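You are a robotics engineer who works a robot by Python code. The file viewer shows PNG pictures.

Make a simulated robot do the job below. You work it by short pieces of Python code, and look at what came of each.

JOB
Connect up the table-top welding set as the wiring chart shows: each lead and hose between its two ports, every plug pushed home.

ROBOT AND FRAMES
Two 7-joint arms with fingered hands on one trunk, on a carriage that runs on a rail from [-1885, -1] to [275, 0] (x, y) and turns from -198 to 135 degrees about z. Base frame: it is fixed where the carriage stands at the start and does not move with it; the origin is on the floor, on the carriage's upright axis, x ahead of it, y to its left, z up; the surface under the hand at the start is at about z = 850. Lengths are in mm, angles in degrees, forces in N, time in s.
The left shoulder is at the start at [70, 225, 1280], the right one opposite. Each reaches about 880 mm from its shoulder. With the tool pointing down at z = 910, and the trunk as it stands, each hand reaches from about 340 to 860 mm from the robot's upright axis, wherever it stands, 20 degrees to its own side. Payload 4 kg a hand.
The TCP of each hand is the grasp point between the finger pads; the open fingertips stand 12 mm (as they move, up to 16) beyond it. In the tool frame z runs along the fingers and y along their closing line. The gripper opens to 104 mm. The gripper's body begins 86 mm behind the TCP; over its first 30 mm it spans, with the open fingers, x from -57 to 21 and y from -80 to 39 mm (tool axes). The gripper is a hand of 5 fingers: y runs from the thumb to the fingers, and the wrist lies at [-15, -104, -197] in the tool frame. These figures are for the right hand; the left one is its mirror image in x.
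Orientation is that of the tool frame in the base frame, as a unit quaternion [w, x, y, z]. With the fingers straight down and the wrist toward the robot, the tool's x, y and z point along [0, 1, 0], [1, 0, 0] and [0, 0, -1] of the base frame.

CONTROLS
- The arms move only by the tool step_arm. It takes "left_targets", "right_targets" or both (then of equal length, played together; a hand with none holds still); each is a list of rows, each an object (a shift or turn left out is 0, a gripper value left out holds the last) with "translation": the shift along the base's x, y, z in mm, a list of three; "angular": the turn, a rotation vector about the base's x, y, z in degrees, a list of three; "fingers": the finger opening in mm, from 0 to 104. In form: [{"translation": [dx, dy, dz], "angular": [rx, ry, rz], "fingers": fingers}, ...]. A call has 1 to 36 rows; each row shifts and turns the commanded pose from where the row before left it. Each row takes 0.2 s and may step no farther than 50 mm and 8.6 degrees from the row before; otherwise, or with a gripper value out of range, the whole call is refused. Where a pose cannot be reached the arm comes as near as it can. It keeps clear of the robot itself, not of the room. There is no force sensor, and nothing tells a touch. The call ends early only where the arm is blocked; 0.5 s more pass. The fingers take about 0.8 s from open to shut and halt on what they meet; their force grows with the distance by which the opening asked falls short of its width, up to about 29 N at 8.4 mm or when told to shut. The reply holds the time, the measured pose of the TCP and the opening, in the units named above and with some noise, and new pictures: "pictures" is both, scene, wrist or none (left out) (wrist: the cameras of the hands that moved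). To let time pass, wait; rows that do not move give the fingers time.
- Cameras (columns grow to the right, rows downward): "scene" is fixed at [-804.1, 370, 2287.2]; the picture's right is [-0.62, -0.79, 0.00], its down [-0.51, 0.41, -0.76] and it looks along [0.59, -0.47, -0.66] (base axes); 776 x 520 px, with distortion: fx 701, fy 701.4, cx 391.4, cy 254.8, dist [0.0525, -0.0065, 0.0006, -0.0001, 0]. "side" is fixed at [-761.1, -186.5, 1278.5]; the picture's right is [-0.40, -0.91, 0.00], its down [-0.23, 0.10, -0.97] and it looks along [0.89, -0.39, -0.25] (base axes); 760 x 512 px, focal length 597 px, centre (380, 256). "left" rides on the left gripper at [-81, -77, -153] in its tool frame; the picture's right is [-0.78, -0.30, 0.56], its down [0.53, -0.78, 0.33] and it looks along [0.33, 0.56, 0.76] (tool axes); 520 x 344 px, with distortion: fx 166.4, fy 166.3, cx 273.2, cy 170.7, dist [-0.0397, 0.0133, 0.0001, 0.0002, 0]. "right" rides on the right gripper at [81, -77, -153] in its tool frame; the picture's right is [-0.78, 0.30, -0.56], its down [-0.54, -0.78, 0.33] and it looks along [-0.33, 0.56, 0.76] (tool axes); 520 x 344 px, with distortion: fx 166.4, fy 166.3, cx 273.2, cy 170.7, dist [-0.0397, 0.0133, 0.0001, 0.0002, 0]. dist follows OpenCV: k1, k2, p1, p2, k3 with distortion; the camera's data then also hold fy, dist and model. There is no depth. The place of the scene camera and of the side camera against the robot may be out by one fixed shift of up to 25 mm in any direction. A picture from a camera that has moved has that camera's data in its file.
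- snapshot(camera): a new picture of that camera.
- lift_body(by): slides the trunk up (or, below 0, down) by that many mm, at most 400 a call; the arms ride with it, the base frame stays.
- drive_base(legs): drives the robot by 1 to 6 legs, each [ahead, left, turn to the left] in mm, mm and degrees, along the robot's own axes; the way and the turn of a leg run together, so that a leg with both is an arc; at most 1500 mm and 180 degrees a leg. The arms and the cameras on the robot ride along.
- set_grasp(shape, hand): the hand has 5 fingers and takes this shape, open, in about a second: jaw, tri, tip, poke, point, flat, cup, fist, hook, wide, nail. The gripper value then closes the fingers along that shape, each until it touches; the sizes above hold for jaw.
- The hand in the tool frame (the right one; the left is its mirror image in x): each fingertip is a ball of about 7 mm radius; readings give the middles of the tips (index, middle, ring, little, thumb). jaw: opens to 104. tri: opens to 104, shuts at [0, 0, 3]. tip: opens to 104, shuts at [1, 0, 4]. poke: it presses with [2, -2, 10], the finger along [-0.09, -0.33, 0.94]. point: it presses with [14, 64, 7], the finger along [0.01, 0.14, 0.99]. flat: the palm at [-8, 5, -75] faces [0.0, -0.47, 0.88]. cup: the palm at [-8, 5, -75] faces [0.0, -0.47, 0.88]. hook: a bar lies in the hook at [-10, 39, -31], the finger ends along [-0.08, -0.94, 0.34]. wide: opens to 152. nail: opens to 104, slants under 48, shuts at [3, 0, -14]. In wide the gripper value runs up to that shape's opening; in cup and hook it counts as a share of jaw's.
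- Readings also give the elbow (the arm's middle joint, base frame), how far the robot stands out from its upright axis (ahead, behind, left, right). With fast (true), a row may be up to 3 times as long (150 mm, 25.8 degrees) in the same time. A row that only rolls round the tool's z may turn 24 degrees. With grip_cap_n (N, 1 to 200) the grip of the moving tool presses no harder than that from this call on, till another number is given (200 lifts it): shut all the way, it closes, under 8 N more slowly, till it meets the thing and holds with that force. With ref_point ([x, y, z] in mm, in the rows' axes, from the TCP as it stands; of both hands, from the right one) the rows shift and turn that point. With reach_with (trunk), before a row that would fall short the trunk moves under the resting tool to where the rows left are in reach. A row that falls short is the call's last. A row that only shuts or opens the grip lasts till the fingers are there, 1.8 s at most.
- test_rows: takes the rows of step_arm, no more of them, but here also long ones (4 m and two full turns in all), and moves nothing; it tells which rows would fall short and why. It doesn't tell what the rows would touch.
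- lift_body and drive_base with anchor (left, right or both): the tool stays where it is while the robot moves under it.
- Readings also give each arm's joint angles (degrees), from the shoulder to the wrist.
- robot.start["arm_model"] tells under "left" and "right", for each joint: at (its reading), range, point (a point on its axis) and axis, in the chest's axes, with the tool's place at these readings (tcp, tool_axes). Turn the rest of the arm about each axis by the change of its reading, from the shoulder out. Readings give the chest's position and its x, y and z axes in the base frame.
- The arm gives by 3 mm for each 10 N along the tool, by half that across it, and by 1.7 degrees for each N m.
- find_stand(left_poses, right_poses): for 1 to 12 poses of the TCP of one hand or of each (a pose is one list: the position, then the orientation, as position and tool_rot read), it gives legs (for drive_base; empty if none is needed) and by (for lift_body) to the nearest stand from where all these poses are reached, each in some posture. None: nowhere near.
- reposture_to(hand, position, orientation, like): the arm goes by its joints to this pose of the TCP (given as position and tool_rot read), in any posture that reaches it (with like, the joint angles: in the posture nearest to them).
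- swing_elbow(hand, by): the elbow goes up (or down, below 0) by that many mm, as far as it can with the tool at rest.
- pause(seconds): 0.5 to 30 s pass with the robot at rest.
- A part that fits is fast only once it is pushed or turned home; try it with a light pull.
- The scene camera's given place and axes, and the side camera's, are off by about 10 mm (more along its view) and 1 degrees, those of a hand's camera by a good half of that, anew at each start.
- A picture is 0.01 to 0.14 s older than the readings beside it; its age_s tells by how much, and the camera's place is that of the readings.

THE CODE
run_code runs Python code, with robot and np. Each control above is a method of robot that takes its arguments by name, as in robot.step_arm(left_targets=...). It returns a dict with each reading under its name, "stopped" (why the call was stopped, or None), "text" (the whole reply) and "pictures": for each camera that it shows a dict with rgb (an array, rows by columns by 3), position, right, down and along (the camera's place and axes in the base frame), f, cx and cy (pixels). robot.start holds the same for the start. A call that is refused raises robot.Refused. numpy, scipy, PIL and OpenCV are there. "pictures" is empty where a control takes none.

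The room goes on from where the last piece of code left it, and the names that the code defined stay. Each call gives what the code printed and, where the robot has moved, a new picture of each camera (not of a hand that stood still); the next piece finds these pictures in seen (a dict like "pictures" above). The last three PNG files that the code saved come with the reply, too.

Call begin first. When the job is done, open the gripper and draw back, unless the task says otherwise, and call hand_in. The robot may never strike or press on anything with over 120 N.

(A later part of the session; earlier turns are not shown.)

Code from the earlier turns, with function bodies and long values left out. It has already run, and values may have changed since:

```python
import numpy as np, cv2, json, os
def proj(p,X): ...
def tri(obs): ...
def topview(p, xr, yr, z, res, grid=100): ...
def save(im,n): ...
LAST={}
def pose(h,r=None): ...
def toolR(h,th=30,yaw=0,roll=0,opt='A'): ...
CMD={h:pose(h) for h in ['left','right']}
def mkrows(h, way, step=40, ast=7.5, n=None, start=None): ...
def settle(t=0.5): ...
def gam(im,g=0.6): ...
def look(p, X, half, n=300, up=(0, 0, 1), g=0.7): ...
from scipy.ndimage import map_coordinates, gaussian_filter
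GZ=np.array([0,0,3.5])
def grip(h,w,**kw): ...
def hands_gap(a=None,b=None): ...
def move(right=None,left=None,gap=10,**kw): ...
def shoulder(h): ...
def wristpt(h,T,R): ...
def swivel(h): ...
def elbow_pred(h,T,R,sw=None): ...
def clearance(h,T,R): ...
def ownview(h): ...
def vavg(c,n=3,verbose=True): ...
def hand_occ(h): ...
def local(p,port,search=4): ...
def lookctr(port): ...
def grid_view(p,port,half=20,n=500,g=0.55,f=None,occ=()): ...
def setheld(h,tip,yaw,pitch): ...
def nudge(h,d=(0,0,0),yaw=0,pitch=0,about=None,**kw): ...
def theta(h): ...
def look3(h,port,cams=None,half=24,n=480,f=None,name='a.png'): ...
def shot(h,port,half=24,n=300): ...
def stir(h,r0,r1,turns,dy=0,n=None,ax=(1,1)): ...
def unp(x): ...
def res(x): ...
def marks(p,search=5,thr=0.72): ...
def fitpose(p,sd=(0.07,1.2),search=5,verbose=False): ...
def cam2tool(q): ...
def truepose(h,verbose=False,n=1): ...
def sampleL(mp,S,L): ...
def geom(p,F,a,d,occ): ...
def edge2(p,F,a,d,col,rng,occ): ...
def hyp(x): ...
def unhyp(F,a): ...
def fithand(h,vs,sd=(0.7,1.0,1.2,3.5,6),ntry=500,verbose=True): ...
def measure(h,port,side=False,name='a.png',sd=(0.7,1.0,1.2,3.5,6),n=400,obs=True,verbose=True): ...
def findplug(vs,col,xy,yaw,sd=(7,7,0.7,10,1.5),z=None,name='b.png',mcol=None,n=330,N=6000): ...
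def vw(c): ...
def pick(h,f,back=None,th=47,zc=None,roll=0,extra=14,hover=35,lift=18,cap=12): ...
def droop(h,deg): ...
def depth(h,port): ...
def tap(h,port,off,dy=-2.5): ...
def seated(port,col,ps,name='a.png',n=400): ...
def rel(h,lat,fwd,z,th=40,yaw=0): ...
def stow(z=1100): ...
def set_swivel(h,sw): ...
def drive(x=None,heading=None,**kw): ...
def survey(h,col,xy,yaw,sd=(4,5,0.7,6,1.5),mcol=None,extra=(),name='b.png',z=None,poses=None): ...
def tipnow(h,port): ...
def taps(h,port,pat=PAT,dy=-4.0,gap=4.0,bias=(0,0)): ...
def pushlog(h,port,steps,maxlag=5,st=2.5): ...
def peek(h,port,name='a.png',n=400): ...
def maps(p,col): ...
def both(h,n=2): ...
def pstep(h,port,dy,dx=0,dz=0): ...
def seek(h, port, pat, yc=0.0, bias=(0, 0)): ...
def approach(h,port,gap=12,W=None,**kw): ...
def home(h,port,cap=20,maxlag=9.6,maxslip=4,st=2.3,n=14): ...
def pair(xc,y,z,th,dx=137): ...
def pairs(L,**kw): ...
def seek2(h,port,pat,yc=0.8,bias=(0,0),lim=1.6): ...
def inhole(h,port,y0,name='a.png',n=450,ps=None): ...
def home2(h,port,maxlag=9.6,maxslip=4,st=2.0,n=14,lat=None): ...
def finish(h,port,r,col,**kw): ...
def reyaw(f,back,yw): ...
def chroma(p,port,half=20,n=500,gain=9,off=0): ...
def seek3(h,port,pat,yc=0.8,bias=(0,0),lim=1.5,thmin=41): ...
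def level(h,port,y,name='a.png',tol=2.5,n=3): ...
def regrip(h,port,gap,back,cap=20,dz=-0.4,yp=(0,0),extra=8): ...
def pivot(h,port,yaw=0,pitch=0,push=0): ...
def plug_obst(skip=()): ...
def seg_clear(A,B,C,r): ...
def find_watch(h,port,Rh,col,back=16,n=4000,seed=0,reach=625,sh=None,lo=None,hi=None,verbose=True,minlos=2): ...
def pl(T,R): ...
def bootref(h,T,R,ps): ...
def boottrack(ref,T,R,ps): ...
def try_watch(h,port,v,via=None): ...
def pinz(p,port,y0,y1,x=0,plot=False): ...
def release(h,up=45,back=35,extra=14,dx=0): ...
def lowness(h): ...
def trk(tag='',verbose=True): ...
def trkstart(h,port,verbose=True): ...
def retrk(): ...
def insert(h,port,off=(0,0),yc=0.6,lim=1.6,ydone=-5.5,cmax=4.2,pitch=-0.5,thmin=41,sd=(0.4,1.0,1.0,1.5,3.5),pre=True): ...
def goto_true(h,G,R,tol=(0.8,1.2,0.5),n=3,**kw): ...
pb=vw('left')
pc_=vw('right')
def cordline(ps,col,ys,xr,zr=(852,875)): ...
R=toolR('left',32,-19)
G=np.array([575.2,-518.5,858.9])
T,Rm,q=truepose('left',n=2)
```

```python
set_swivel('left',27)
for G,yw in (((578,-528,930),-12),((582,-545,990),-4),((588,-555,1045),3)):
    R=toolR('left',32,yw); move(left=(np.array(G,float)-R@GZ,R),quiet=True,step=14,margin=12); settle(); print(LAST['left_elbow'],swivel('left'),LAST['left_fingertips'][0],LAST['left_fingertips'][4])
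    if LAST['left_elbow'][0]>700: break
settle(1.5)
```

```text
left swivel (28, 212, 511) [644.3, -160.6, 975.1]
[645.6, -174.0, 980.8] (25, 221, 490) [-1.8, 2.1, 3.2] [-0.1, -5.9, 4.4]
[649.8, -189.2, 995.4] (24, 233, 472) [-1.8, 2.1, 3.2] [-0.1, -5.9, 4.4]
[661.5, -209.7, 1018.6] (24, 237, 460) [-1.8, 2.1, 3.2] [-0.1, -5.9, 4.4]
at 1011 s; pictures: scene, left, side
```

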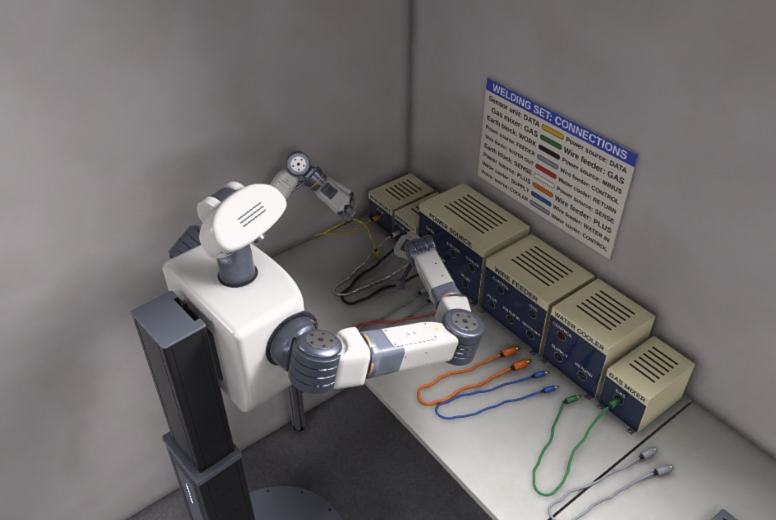

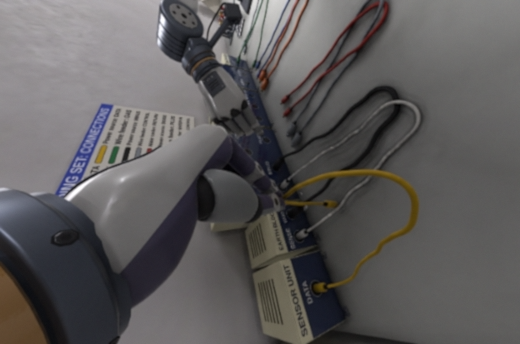

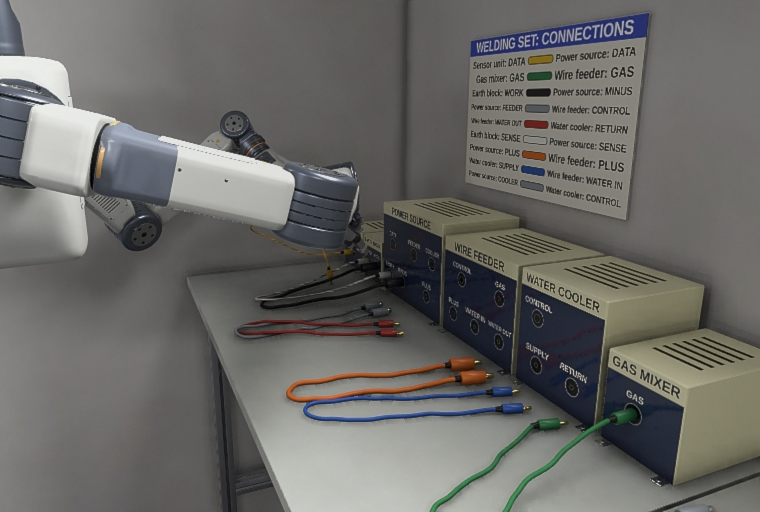

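```python
def blob(p,X,col,rad=14):
    u=proj(p,X); m=maps(p,col)[0]; yy,xx=np.mgrid[:m.shape[0],:m.shape[1]]; m2=gaussian_filter(m,2.0)*((xx-u[0])**2+(yy-u[1])**2<rad**2); j,i=np.unravel_index(m2.argmax(),m.shape); return np.array([i,j],float),m2.max()
for G,yw in (((592,-555,1065),6),((645,-555,1065),16)):
    R=toolR('left',32,yw); move(left=(np.array(G,float)-R@GZ,R),quiet=True,step=10,ast=3,margin=12); settle(); print(LAST['left_elbow'],swivel('left'),LAST['left_fingertips'][0],LAST['left_fingertips'][4])
settle(2.5)
pa,pb=vw('left'),vw('right')
save(np.hstack([look(p_,np.array([635,-620,900.]),90,450,g=0.6)[0] for p_ in (pa,pb)]),'a.png')
ob=[(p_,blob(p_,np.array([635,-620,900.]),'yellow',30)[0]) for p_ in (pa,pb)]; print(tri(ob))
```

```text
[663.3, -214.0, 1025.9] (23, 239, 457) [-1.8, 2.1, 3.2] [-0.1, -5.9, 4.4]
[683.7, -198.3, 1026.9] (25, 241, 459) [-1.8, 2.1, 3.2] [0.4, -5.8, 3.6]
(array([ 596.7, -617.7,  899.7]), [1.0083663432120757, 0.9020221780101803])
at 1020 s; pictures: scene, left, side, a.png
```

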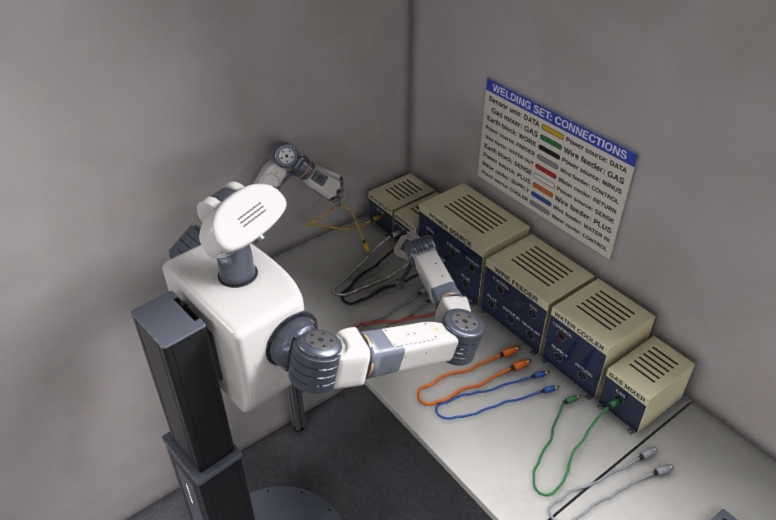

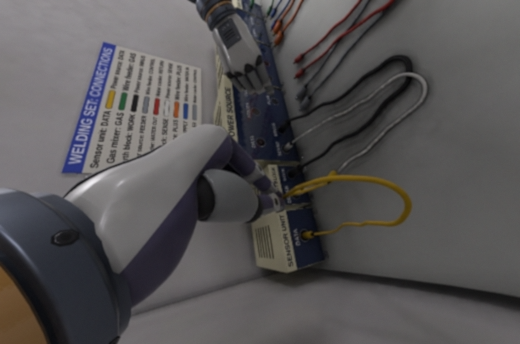

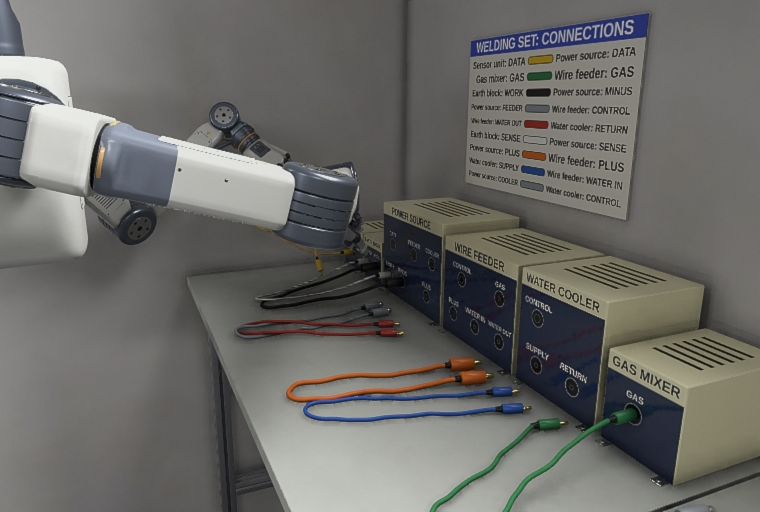

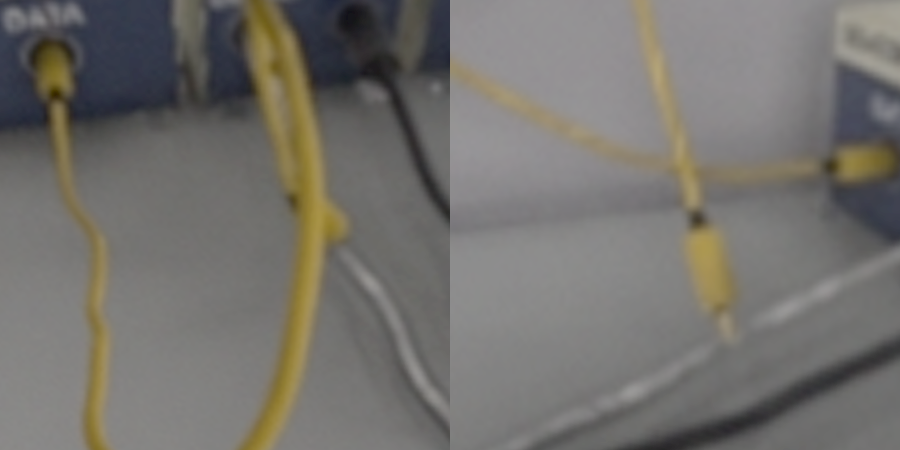

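```python
R=toolR('left',32,27); move(left=(np.array([672,-560,1062.])-R@GZ,R),quiet=True,step=10,ast=3,margin=12); settle(3); print(LAST['left_elbow'])
pa,pb=vw('left'),vw('right'); X,e=tri([(p_,blob(p_,np.array([635,-625,900.]),'yellow',16)[0]) for p_ in (pa,pb)]); print(X,e)
for G,yw in (((672,-560,1040),27),((668,-535,1005),25),((655,-495,950),20),((640,-470,900),14),((632,-462,866),12)):
    R=toolR('left',32,yw); move(left=(np.array(G,float)-R@GZ,R),quiet=True,step=12,ast=3,margin=10); settle(); print(LAST['left_elbow'],swivel('left'))
    if LAST['left_elbow'][0]>708: break
save(gam(topview(vw('left'),(520,760),(-770,-400),856,0.55,50),0.7),'a.png')
```

```text
[683.8, -194.4, 1026.2]
[ 640.4 -626.4  874.9] [5.984254174295936, 4.693222616511166]
[680.1, -185.1, 1016.1] (25, 240, 456)
[672.5, -150.5, 996.2] (26, 245, 441)
[660.8, -96.5, 975.9] (30, 250, 425)
[646.9, -67.8, 961.7] (31, 248, 429)
[638.6, -52.0, 955.6] (32, 246, 440)
at 1033 s; pictures: scene, left, side, a.png
```

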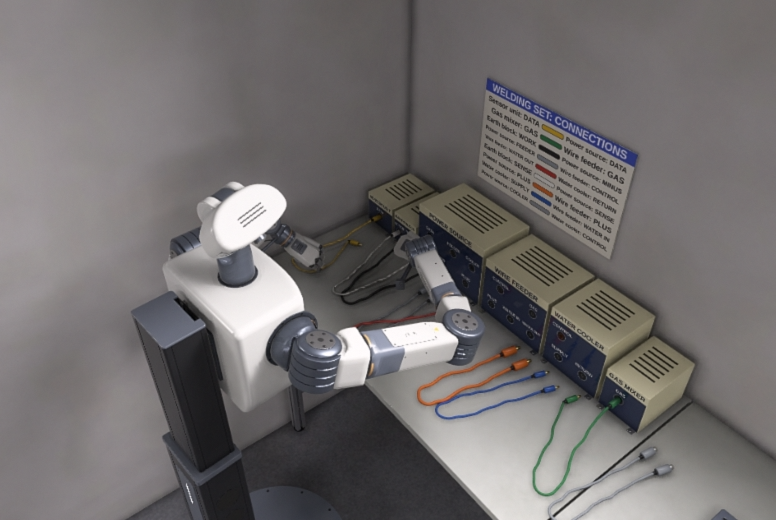

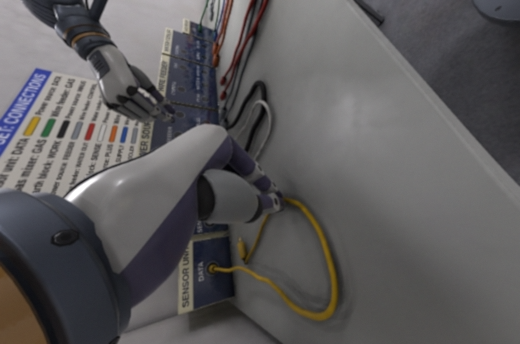

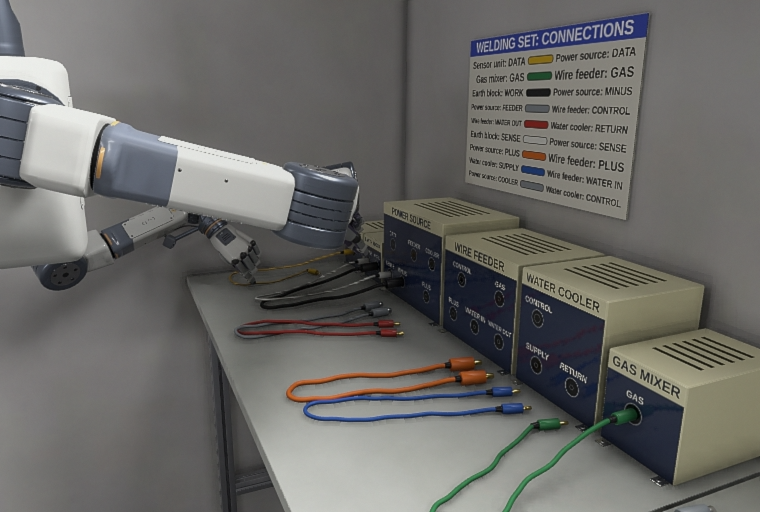

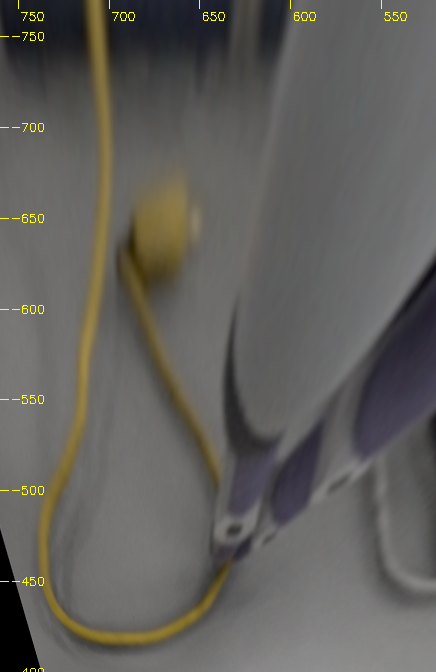

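```python
R=toolR('left',28,12); move(left=(np.array([606,-402,866.])-R@GZ,R),quiet=True,step=10,ast=3,margin=8); settle(); print(LAST['left_elbow'],swivel('left'))
save(np.hstack([gam(topview(vw('left'),(520,760),(-770,-400),856,0.55,50),0.7),cv2.resize(look(vw('right'),np.array([650,-590,858.]),90,450,g=0.6)[0],(672,672))[:int(370/0.55)]]),'a.png')
```

```text
[628.2, -2.8, 954.6] (35, 265, 394)
at 1035 s; pictures: scene, left, side, a.png
```

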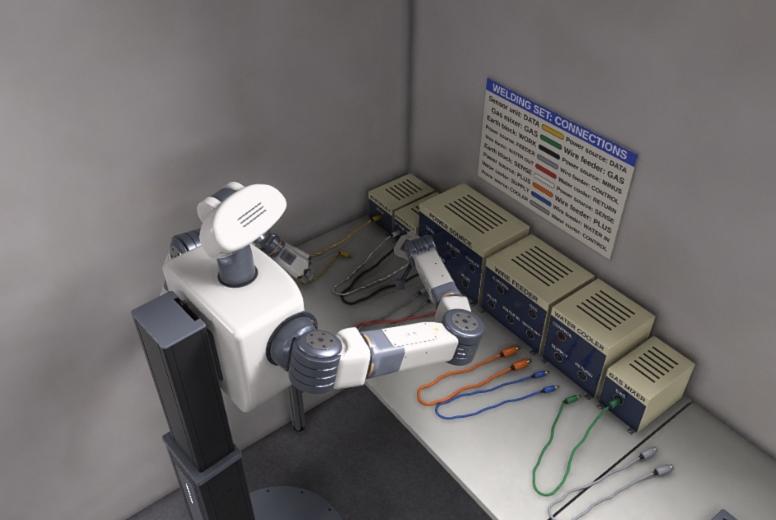

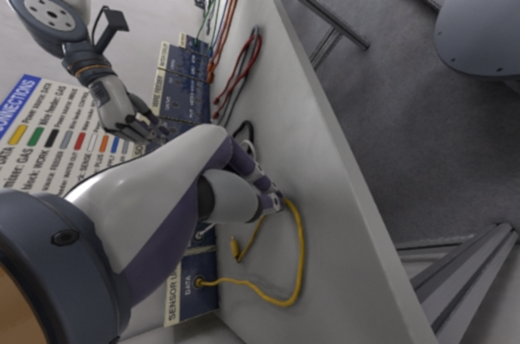

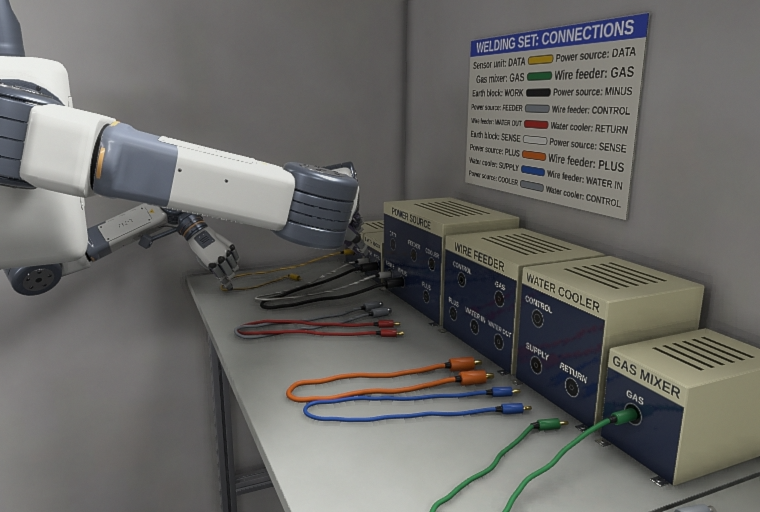

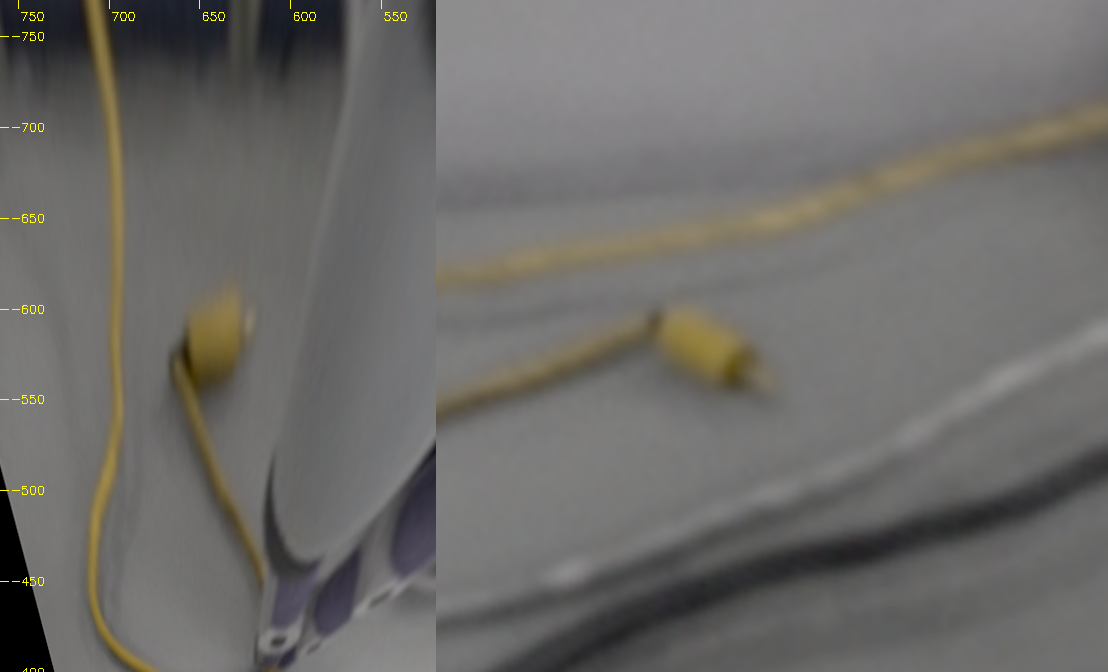

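```python
T,R=CMD['left']; move(left=(T+[0,0,-5],R),quiet=True,step=5); grip('left',18); settle()
move(left=[(T+[0,0,35],R),(np.array([615,-545,925.]),toolR('left',28,5))],quiet=True,step=15,margin=10); settle(); print(LAST['left_elbow'],swivel('left'))
pa=vw('left'); save(gam(topview(pa,(540,740),(-700,-450),857,0.4,20),0.7),'a.png')
f=findplug([pa,vw('right')],'yellow',(630,-587),-58,sd=(6,6,0.7,10,2))
```

```text
[657.6, -161.4, 989.1] (29, 220, 494)
yellow F [ 631.1 -584.2  857.6] yp [-56.    0.1] n [0, 2] score 2
at 1041 s; pictures: scene, left, side, a.png, b.png
```

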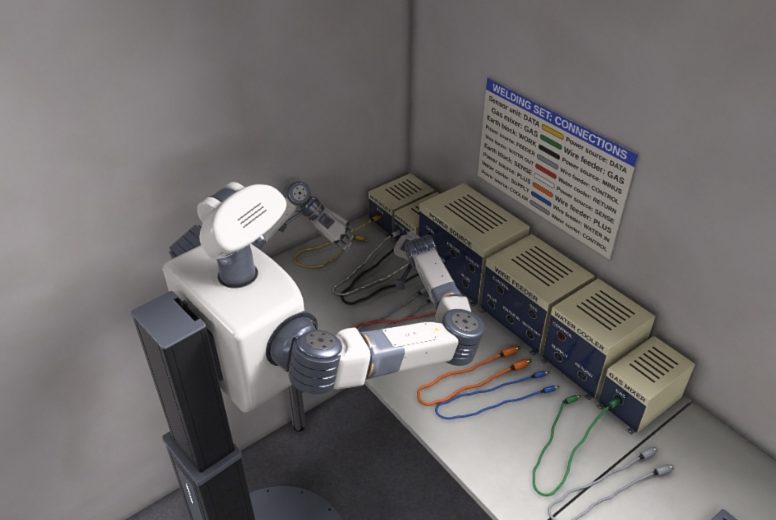

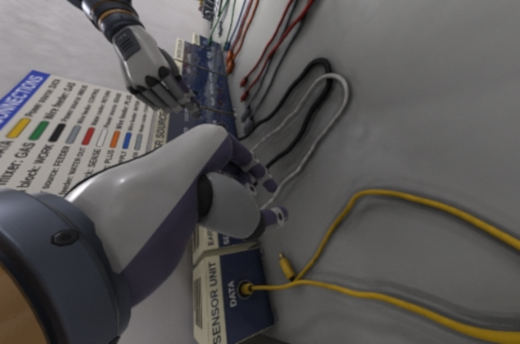

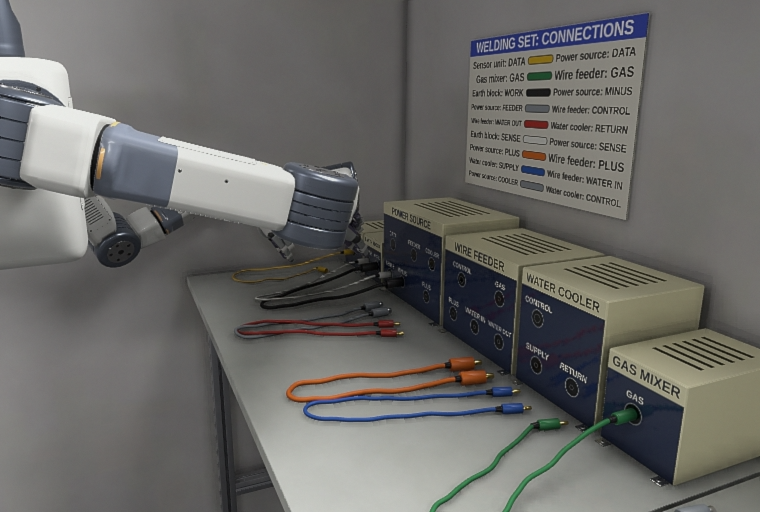

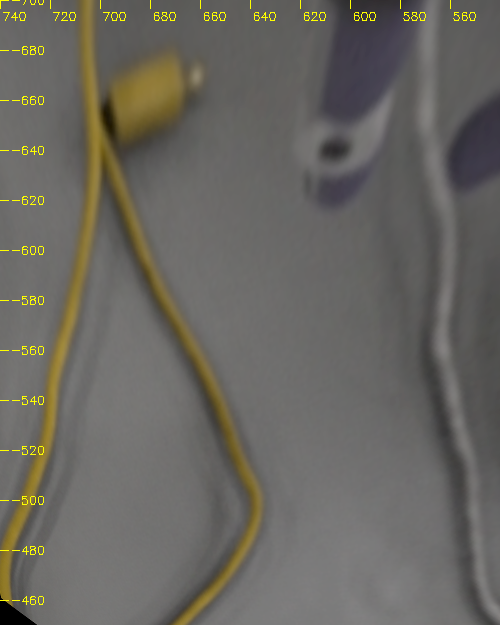

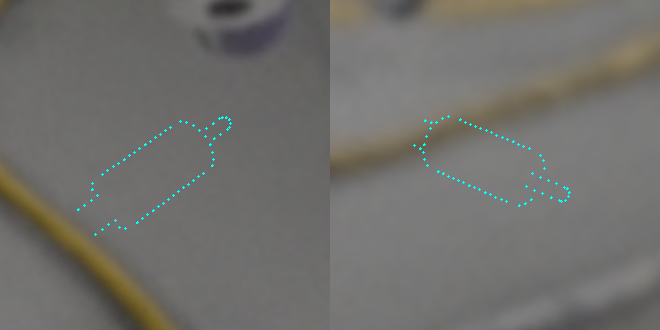

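```python
move(left=(np.array([632,-500,910.]),toolR('left',25,10)),right=(np.array([420,-560,950.]),toolR('right',30,15)),quiet=True,step=20,margin=10); settle(); print(LAST['left_elbow'])
pb=vw('left'); pc_=vw('right')
print(cordline([pa,pb,pc_],'yellow',np.arange(-620,-460,12),(620,693),(851,880)))
save(np.hstack([gam(topview(p_,(600,740),(-680,-430),858,0.4,20),0.7) for p_ in (pb,pc_)]),'a.png')
```

```text
[663.8, -124.1, 981.8]
[[ 688.8 -620.   879.8    2.4]
 [ 692.8 -608.   877.4    2.5]
 [ 691.6 -596.   878.2    2.7]
 [ 687.6 -584.   878.2    2.5]
 [ 683.6 -572.   879.     2.5]
 [ 660.8 -560.   853.4    2.5]
 [ 655.2 -548.   854.2    2.8]
 [ 651.2 -536.   855.8    2.8]
 [ 648.  -524.   857.8    2.8]
 [ 644.8 -512.   860.6    2.9]
 [ 640.  -500.   862.6    2.7]
 [ 639.6 -488.   861.8    2.9]
 [ 645.2 -476.   858.6    2.9]
 [ 655.2 -464.   855.8    2.9]]
at 1044 s; pictures: scene, right, left, side, a.png
```

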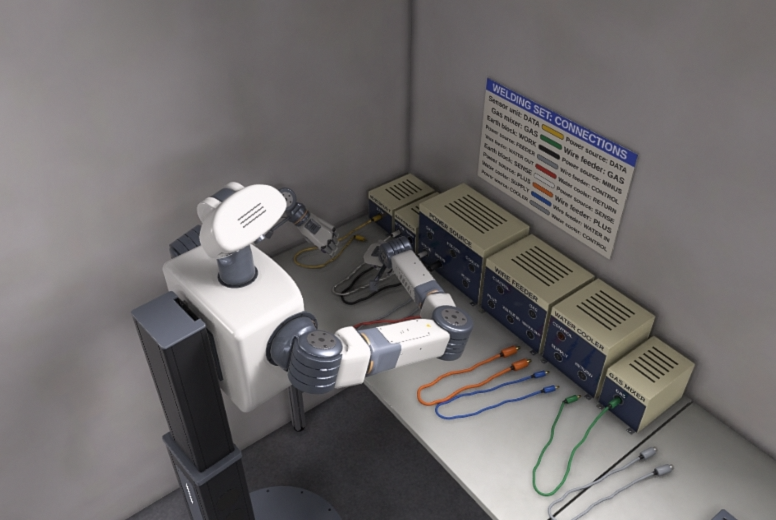

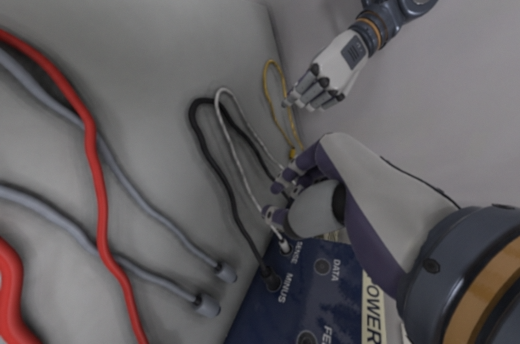

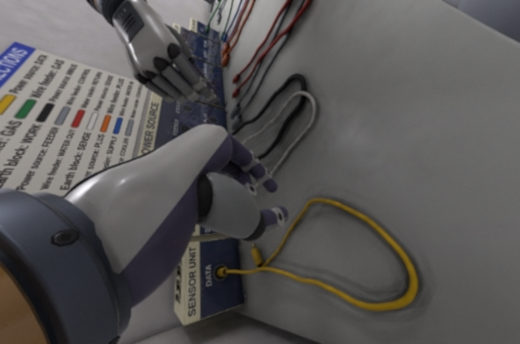

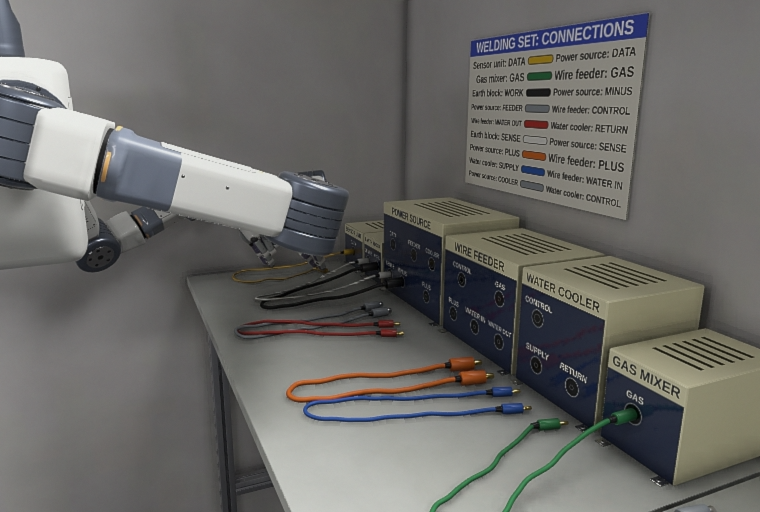

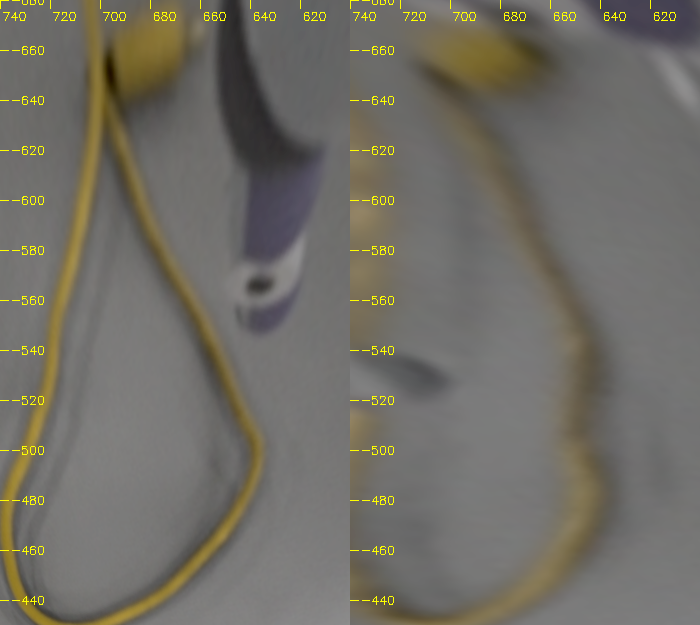

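```python
move(right=(np.array([370,-640,985.]),toolR('right',40,10)),quiet=True,step=25)
R=toolR('left',28,20); G=np.array([644.2,-511,860.0])
move(left=(G+[0,0,14]-R@GZ,R),quiet=True,step=15,fl=15,margin=10); settle(); print(LAST['left_elbow'],clearance('left',*pose('left'))[:2])
print(goto_true('left',G+[0,0,10],R,n=1))
move(left=(CMD['left'][0]+[0,0,-10],R),quiet=True,step=5); settle()
T,Rm,q=truepose('left',n=2); print(T+Rm@GZ-G,q.get('nm'))
grip('left',0,grip_cap_n=8); settle(); print(LAST['left_width'],LAST['left_fingertips'][0],LAST['left_fingertips'][4])
for G,yw in (((640,-515,885),20),((632,-535,950),20),((630,-555,1010),20),((630,-565,1060),20)):
    R=toolR('left',30,yw); move(left=(np.array(G,float)-R@GZ,R),quiet=True,step=12,margin=12); settle(); print(LAST['left_elbow'],swivel('left'),LAST['left_fingertips'][0],LAST['left_fingertips'][4])
    if LAST['left_elbow'][0]>705: break
settle(2.5)
pa,pb=vw('left'),vw('right')
save(np.hstack([look(p_,np.array([635,-620,920.]),100,450,g=0.6)[0] for p_ in (pa,pb,vw('side'))]),'a.png')
```

```text
[641.6, -102.6, 964.3] [(np.float64(24.3), 'wrist', 'wall'), (np.float64(48.3), 'midk', 'table')]
[-0.2 -0.  -0.1]
[ 0.3 -0.2  0.1] 25
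0.2 [-1.2, 6.9, 5.1] [-0.3, -7.0, 4.5]
[640.3, -101.1, 962.8] (29, 236, 461) [-1.0, 7.2, 4.8] [0.3, -6.7, 5.1]
[656.8, -136.9, 979.0] (28, 243, 451) [-1.6, 5.4, 5.5] [-0.1, -8.1, 4.5]
[666.8, -178.5, 1005.0] (26, 239, 454) [-1.6, 5.4, 5.5] [-0.1, -8.1, 4.5]
[676.8, -207.8, 1027.2] (25, 239, 457) [-1.6, 5.4, 5.5] [-0.1, -8.1, 4.5]
at 1062 s; pictures: scene, right, left, side, a.png
```

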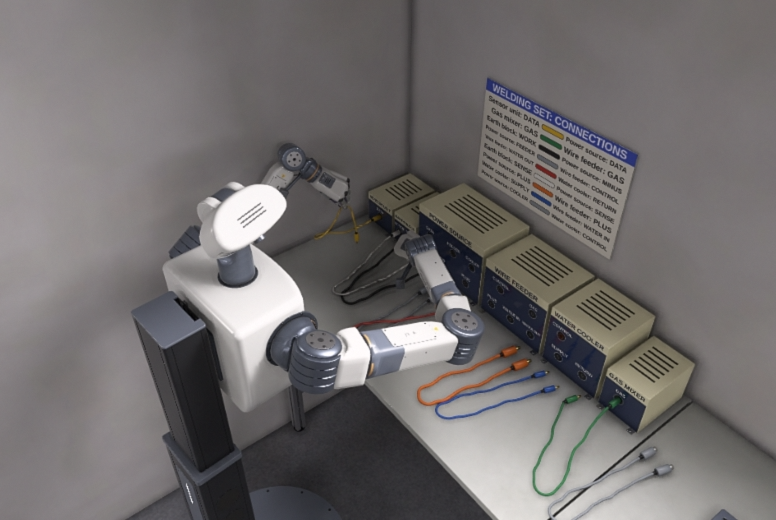

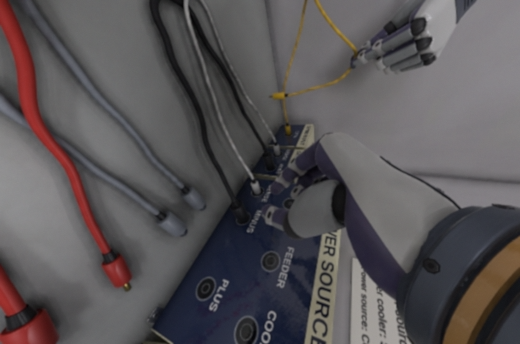

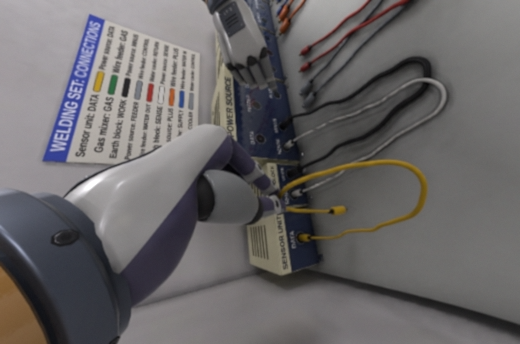

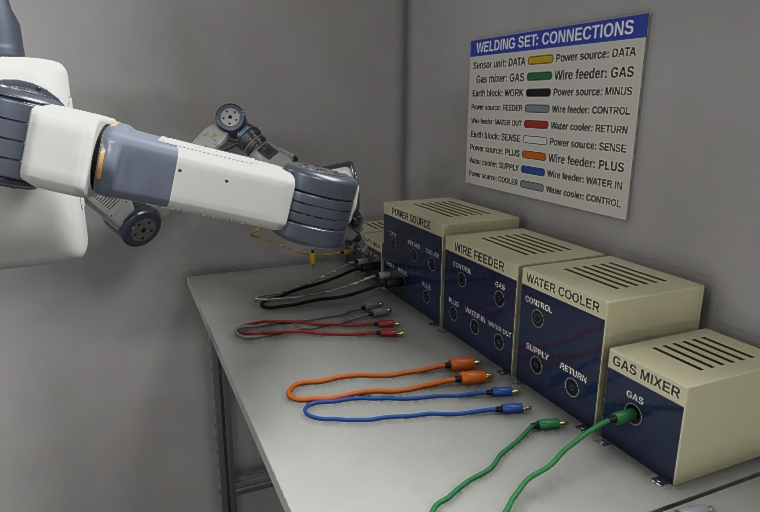

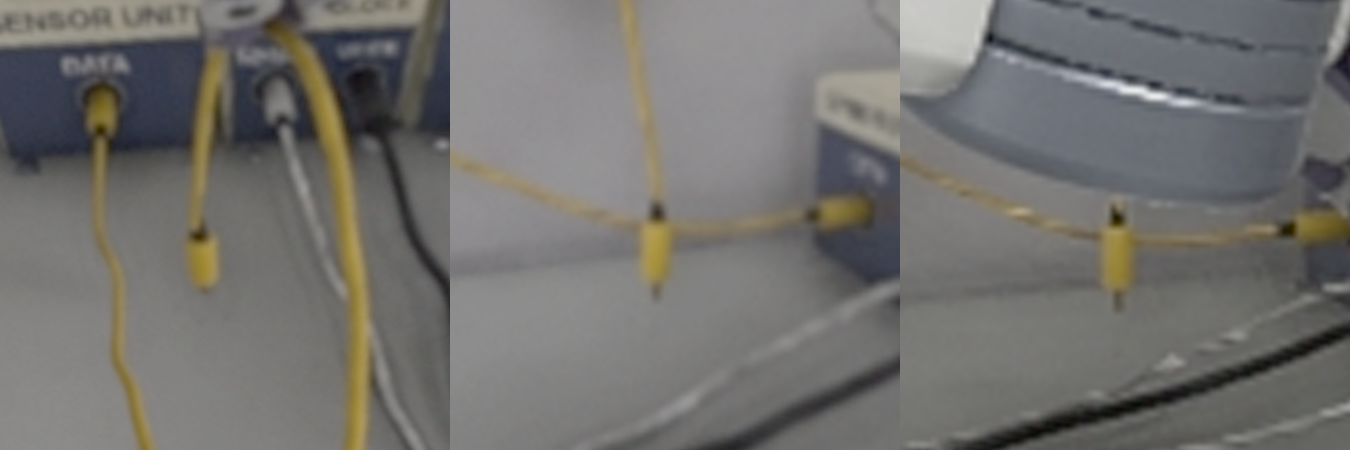

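```python
X,e=tri([(p_,blob(p_,np.array([640,-620,918.]),'yellow',14)[0]) for p_ in (pa,pb)]); print(X,e)
R=toolR('left',30,16); G0=np.array([628,-605,1060.]); move(left=(G0-R@GZ,R),quiet=True,step=8,margin=12); settle(3)
dz=X[2]-26-851.5; print('drop',dz)
W_=[G0+[0,0,-dz+4],G0+[0,14,-dz-3],G0+[0,35,-dz-14],G0+[-1,60,-dz-36],G0+[-3,100,-dz-80],G0+[-6,140,-dz-125],np.array([620,-440,866.])]
move(left=[(G-R@GZ,R) for G in W_],quiet=True,step=7,margin=10); settle(); print(LAST['left_elbow'])
save(np.hstack([gam(topview(vw('left'),(520,760),(-770,-400),856,0.55,50),0.7),cv2.resize(look(vw('right'),np.array([635,-600,858.]),90,450,g=0.6)[0],(672,672))[:int(370/0.55)]]),'a.png')
```

```text
[ 645.9 -614.   904.5] [0.704625082628627, 0.5234260614802217]
drop 26.9662404285109
[631.1, -29.0, 947.8]
at 1079 s; pictures: scene, left, side, a.png
```

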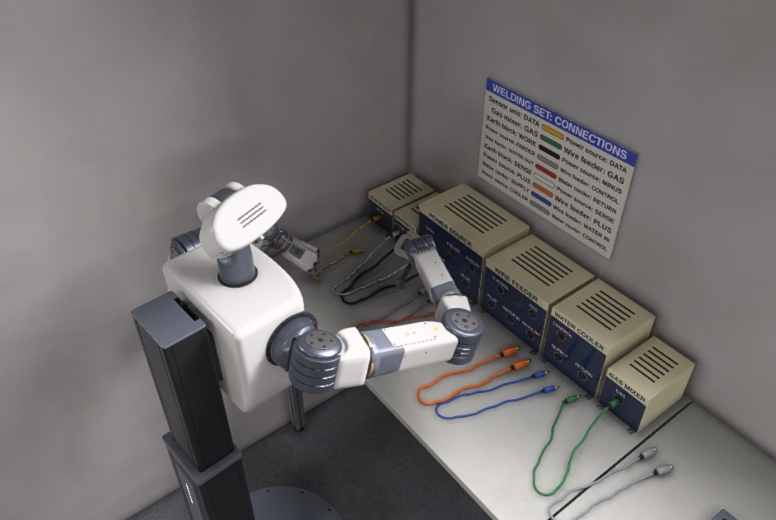

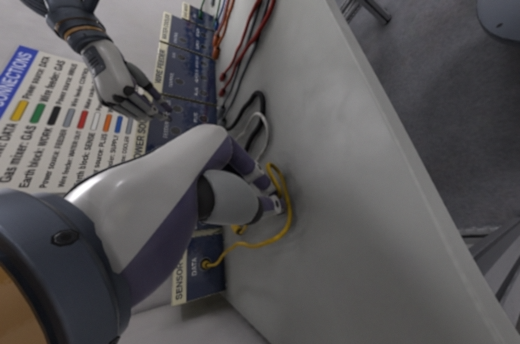

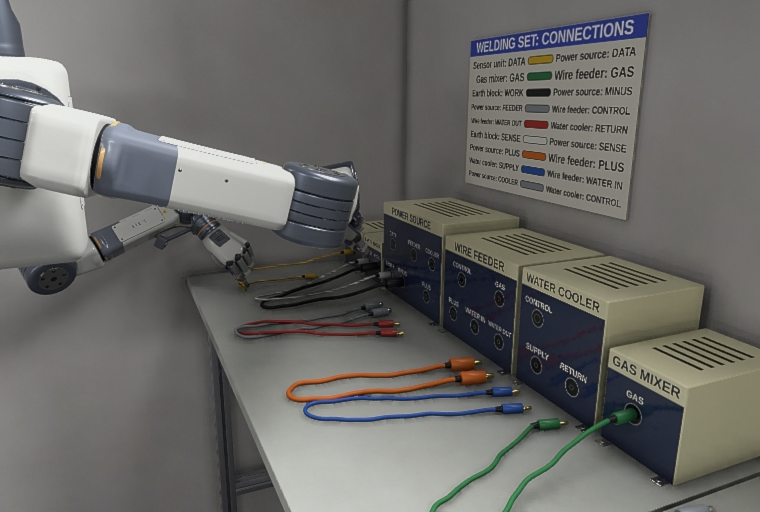

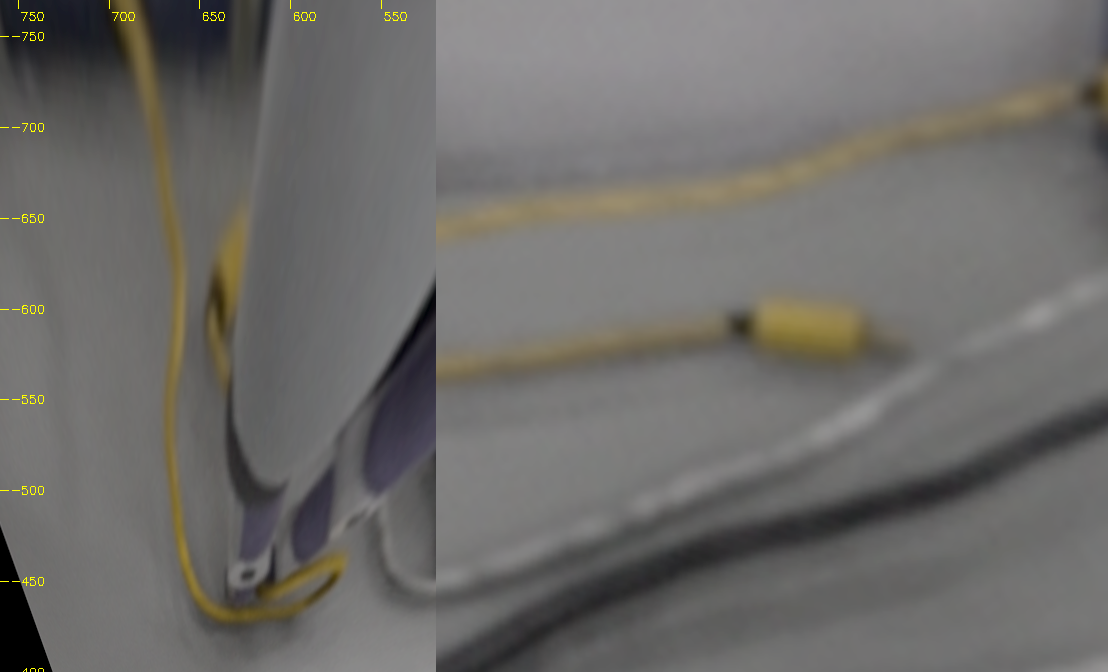

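```python
T,R=CMD['left']; move(left=(T+[0,0,-4],R),quiet=True,step=5); grip('left',16); settle(1)
move(left=[(T+[0,0,40],R),(np.array([615,-560,935.]),toolR('left',28,5))],quiet=True,step=12,margin=10); settle(); print(LAST['left_elbow'],swivel('left'))
pa=vw('left'); save(np.hstack([gam(topview(p_,(520,760),(-730,-380),857,0.5,50),0.7) for p_ in (pa,vw('right'))]),'a.png')
```

```text
[660.8, -180.0, 1001.0] (29, 211, 507)
at 1086 s; pictures: scene, left, side, a.png
```

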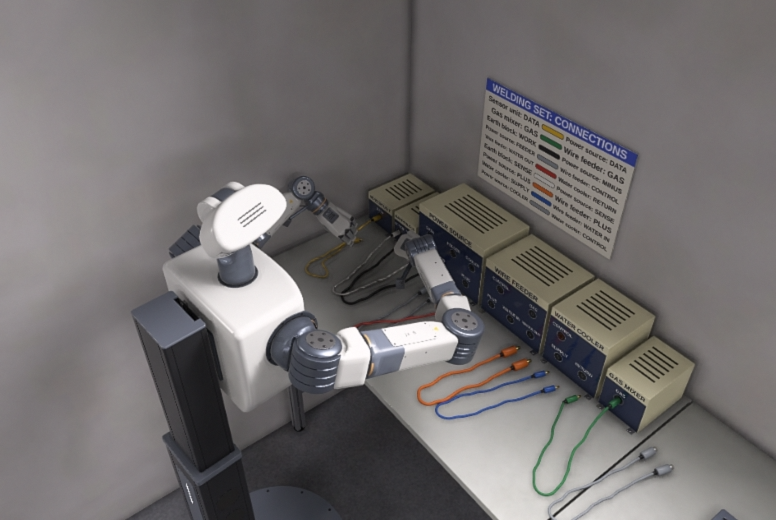

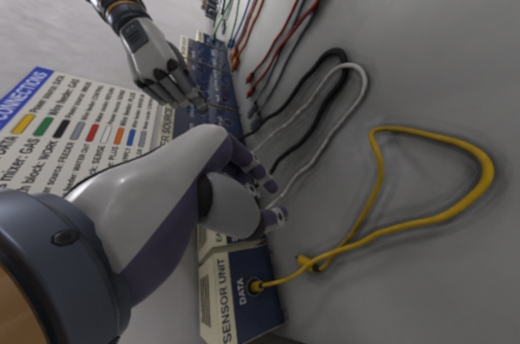

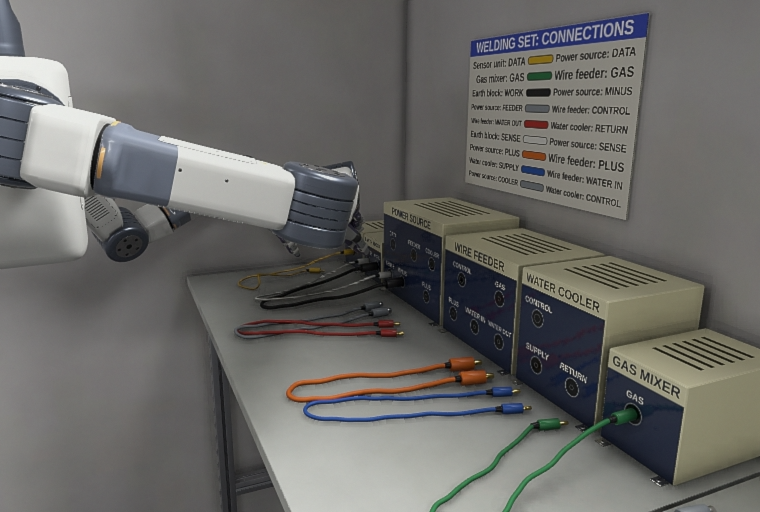

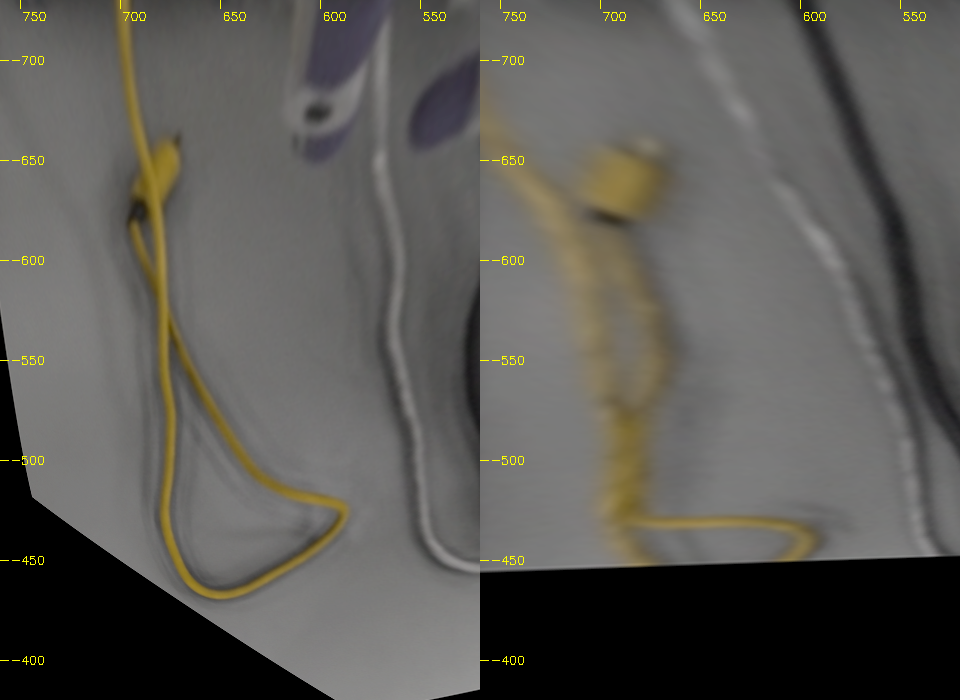

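```python
move(right=(np.array([480,-540,935.]),toolR('right',30,20)),left=(np.array([640,-540,945.]),toolR('left',28,14)),quiet=True,step=20,margin=10); settle(); print(LAST['left_elbow'],swivel('right'))
pb=vw('left'); pc_=vw('right')
print(cordline([pa,pb,pc_],'yellow',np.arange(-560,-480,10),(610,668),(851,900)))
def cordlinex(ps,col,xs,yr,zr=(852,900)):
    out=[]; ys=np.arange(*yr,0.4); zs=np.arange(*zr,0.4)
    for x in xs:
        S=0
        for p in ps:
            X=np.stack(np.broadcast_arrays(x,ys[:,None],zs[None]),-1).reshape(-1,3); u=np.nan_to_num(proj(p,X)); m=gaussian_filter(maps(p,col)[0],0.7); v=map_coordinates(m,[u[:,1],u[:,0]],order=1).reshape(len(ys),len(zs)); S=S+v/max(v.max(),0.2)
        i,j=np.unravel_index(S.argmax(),S.shape); out.append((x,round(ys[i],1),round(zs[j],1),round(S.max(),2)))
    return np.array(out)
print(cordlinex([pa,pb,pc_],'yellow',np.arange(595,650,8),(-510,-466)))
```

```text
[666.8, -154.6, 992.3] (78, 187, 545)
[[ 667.6 -560.   851.     2.1]
 [ 667.6 -550.   858.6    2.7]
 [ 665.2 -540.   862.6    2.8]
 [ 664.4 -530.   872.2    2.7]
 [ 658.  -520.   871.4    2.8]
 [ 653.2 -510.   873.4    2.9]
 [ 647.6 -500.   875.4    2.8]
 [ 642.4 -490.   877.8    2.7]]
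[[ 595.  -470.8  869.2    2.6]
 [ 603.  -472.4  876.8    2.8]
 [ 611.  -472.   882.4    3. ]
 [ 619.  -473.2  882.8    2.9]
 [ 627.  -476.4  881.2    2.8]
 [ 635.  -480.8  881.6    2.7]
 [ 643.  -490.8  878.     2.8]]
at 1089 s; pictures: scene, right, left, side
```

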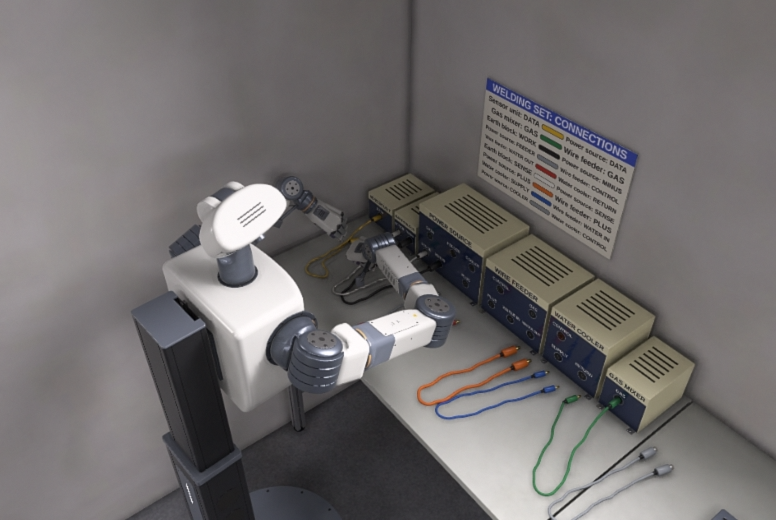

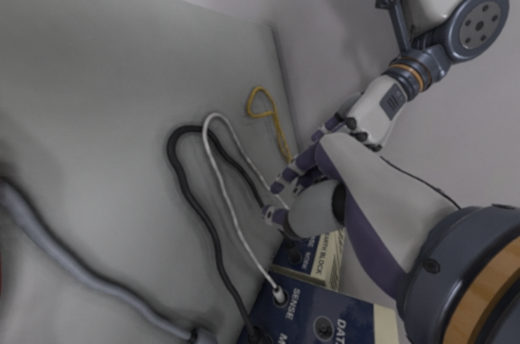

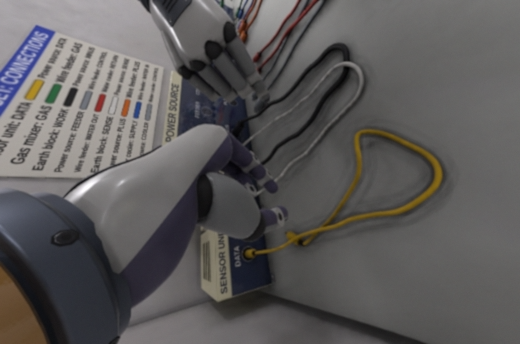

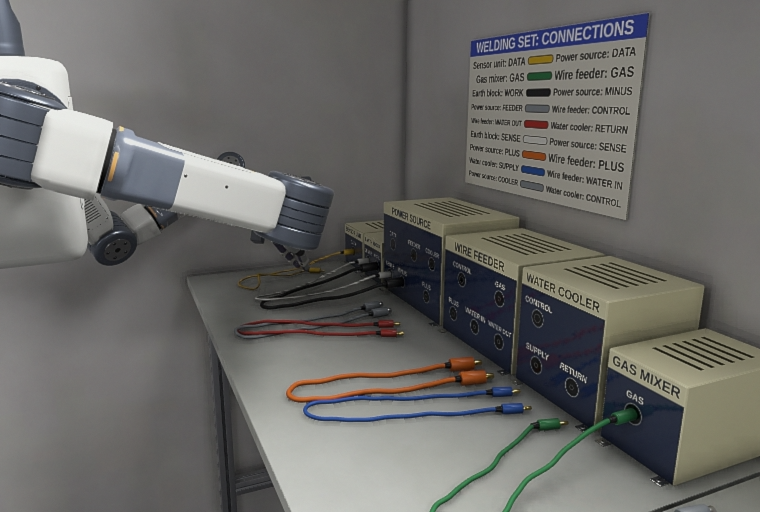

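```python
move(left=[(np.array([650,-600,1010.]),toolR('left',35,16)),(np.array([660,-680,1075.]),toolR('left',45,20))],quiet=True,step=20,margin=10); settle(); print(LAST['left_elbow'])
R=toolR('right',30,52); G=np.array([623,-474.5,881.5]); T=G-R@GZ
print(hands_gap((T+[0,0,25],R),CMD['left']),np.linalg.norm(wristpt('right',T,R)-shoulder('right')),elbow_pred('left',*CMD['left']),wristpt('right',T,R))
rows,_=mkrows('right',[(T+[-50,-20,45],R),(T+[0,0,25],R),(T,R)]); print(robot.test_rows(right_targets=rows)['text'][:400])
```

```text
[657.9, -256.9, 1054.4]
(np.float64(87.7), 'back', 'cam') 656.1458735213977 (array([ 657.2, -257.3, 1056.6]), array([ 713.7, -523.5, 1224.9])) [ 490.2 -502.7 1062.6]
right hand would fall short: row 6, 7, 8 (row 6: the arm would meet the robot's body; short by 7.0 mm and 0.0 degrees; no clear posture reaches the last pose from here; it does with the tool turned by [-18.0, -24.0, 0.0] degrees about the base axes; with reach_with the robot looks for a place from which the rows are in reach)
right fingertips at the last pose, as now bent (base frame): [[631.0, -4
at 1092 s; pictures: scene, left, side
```

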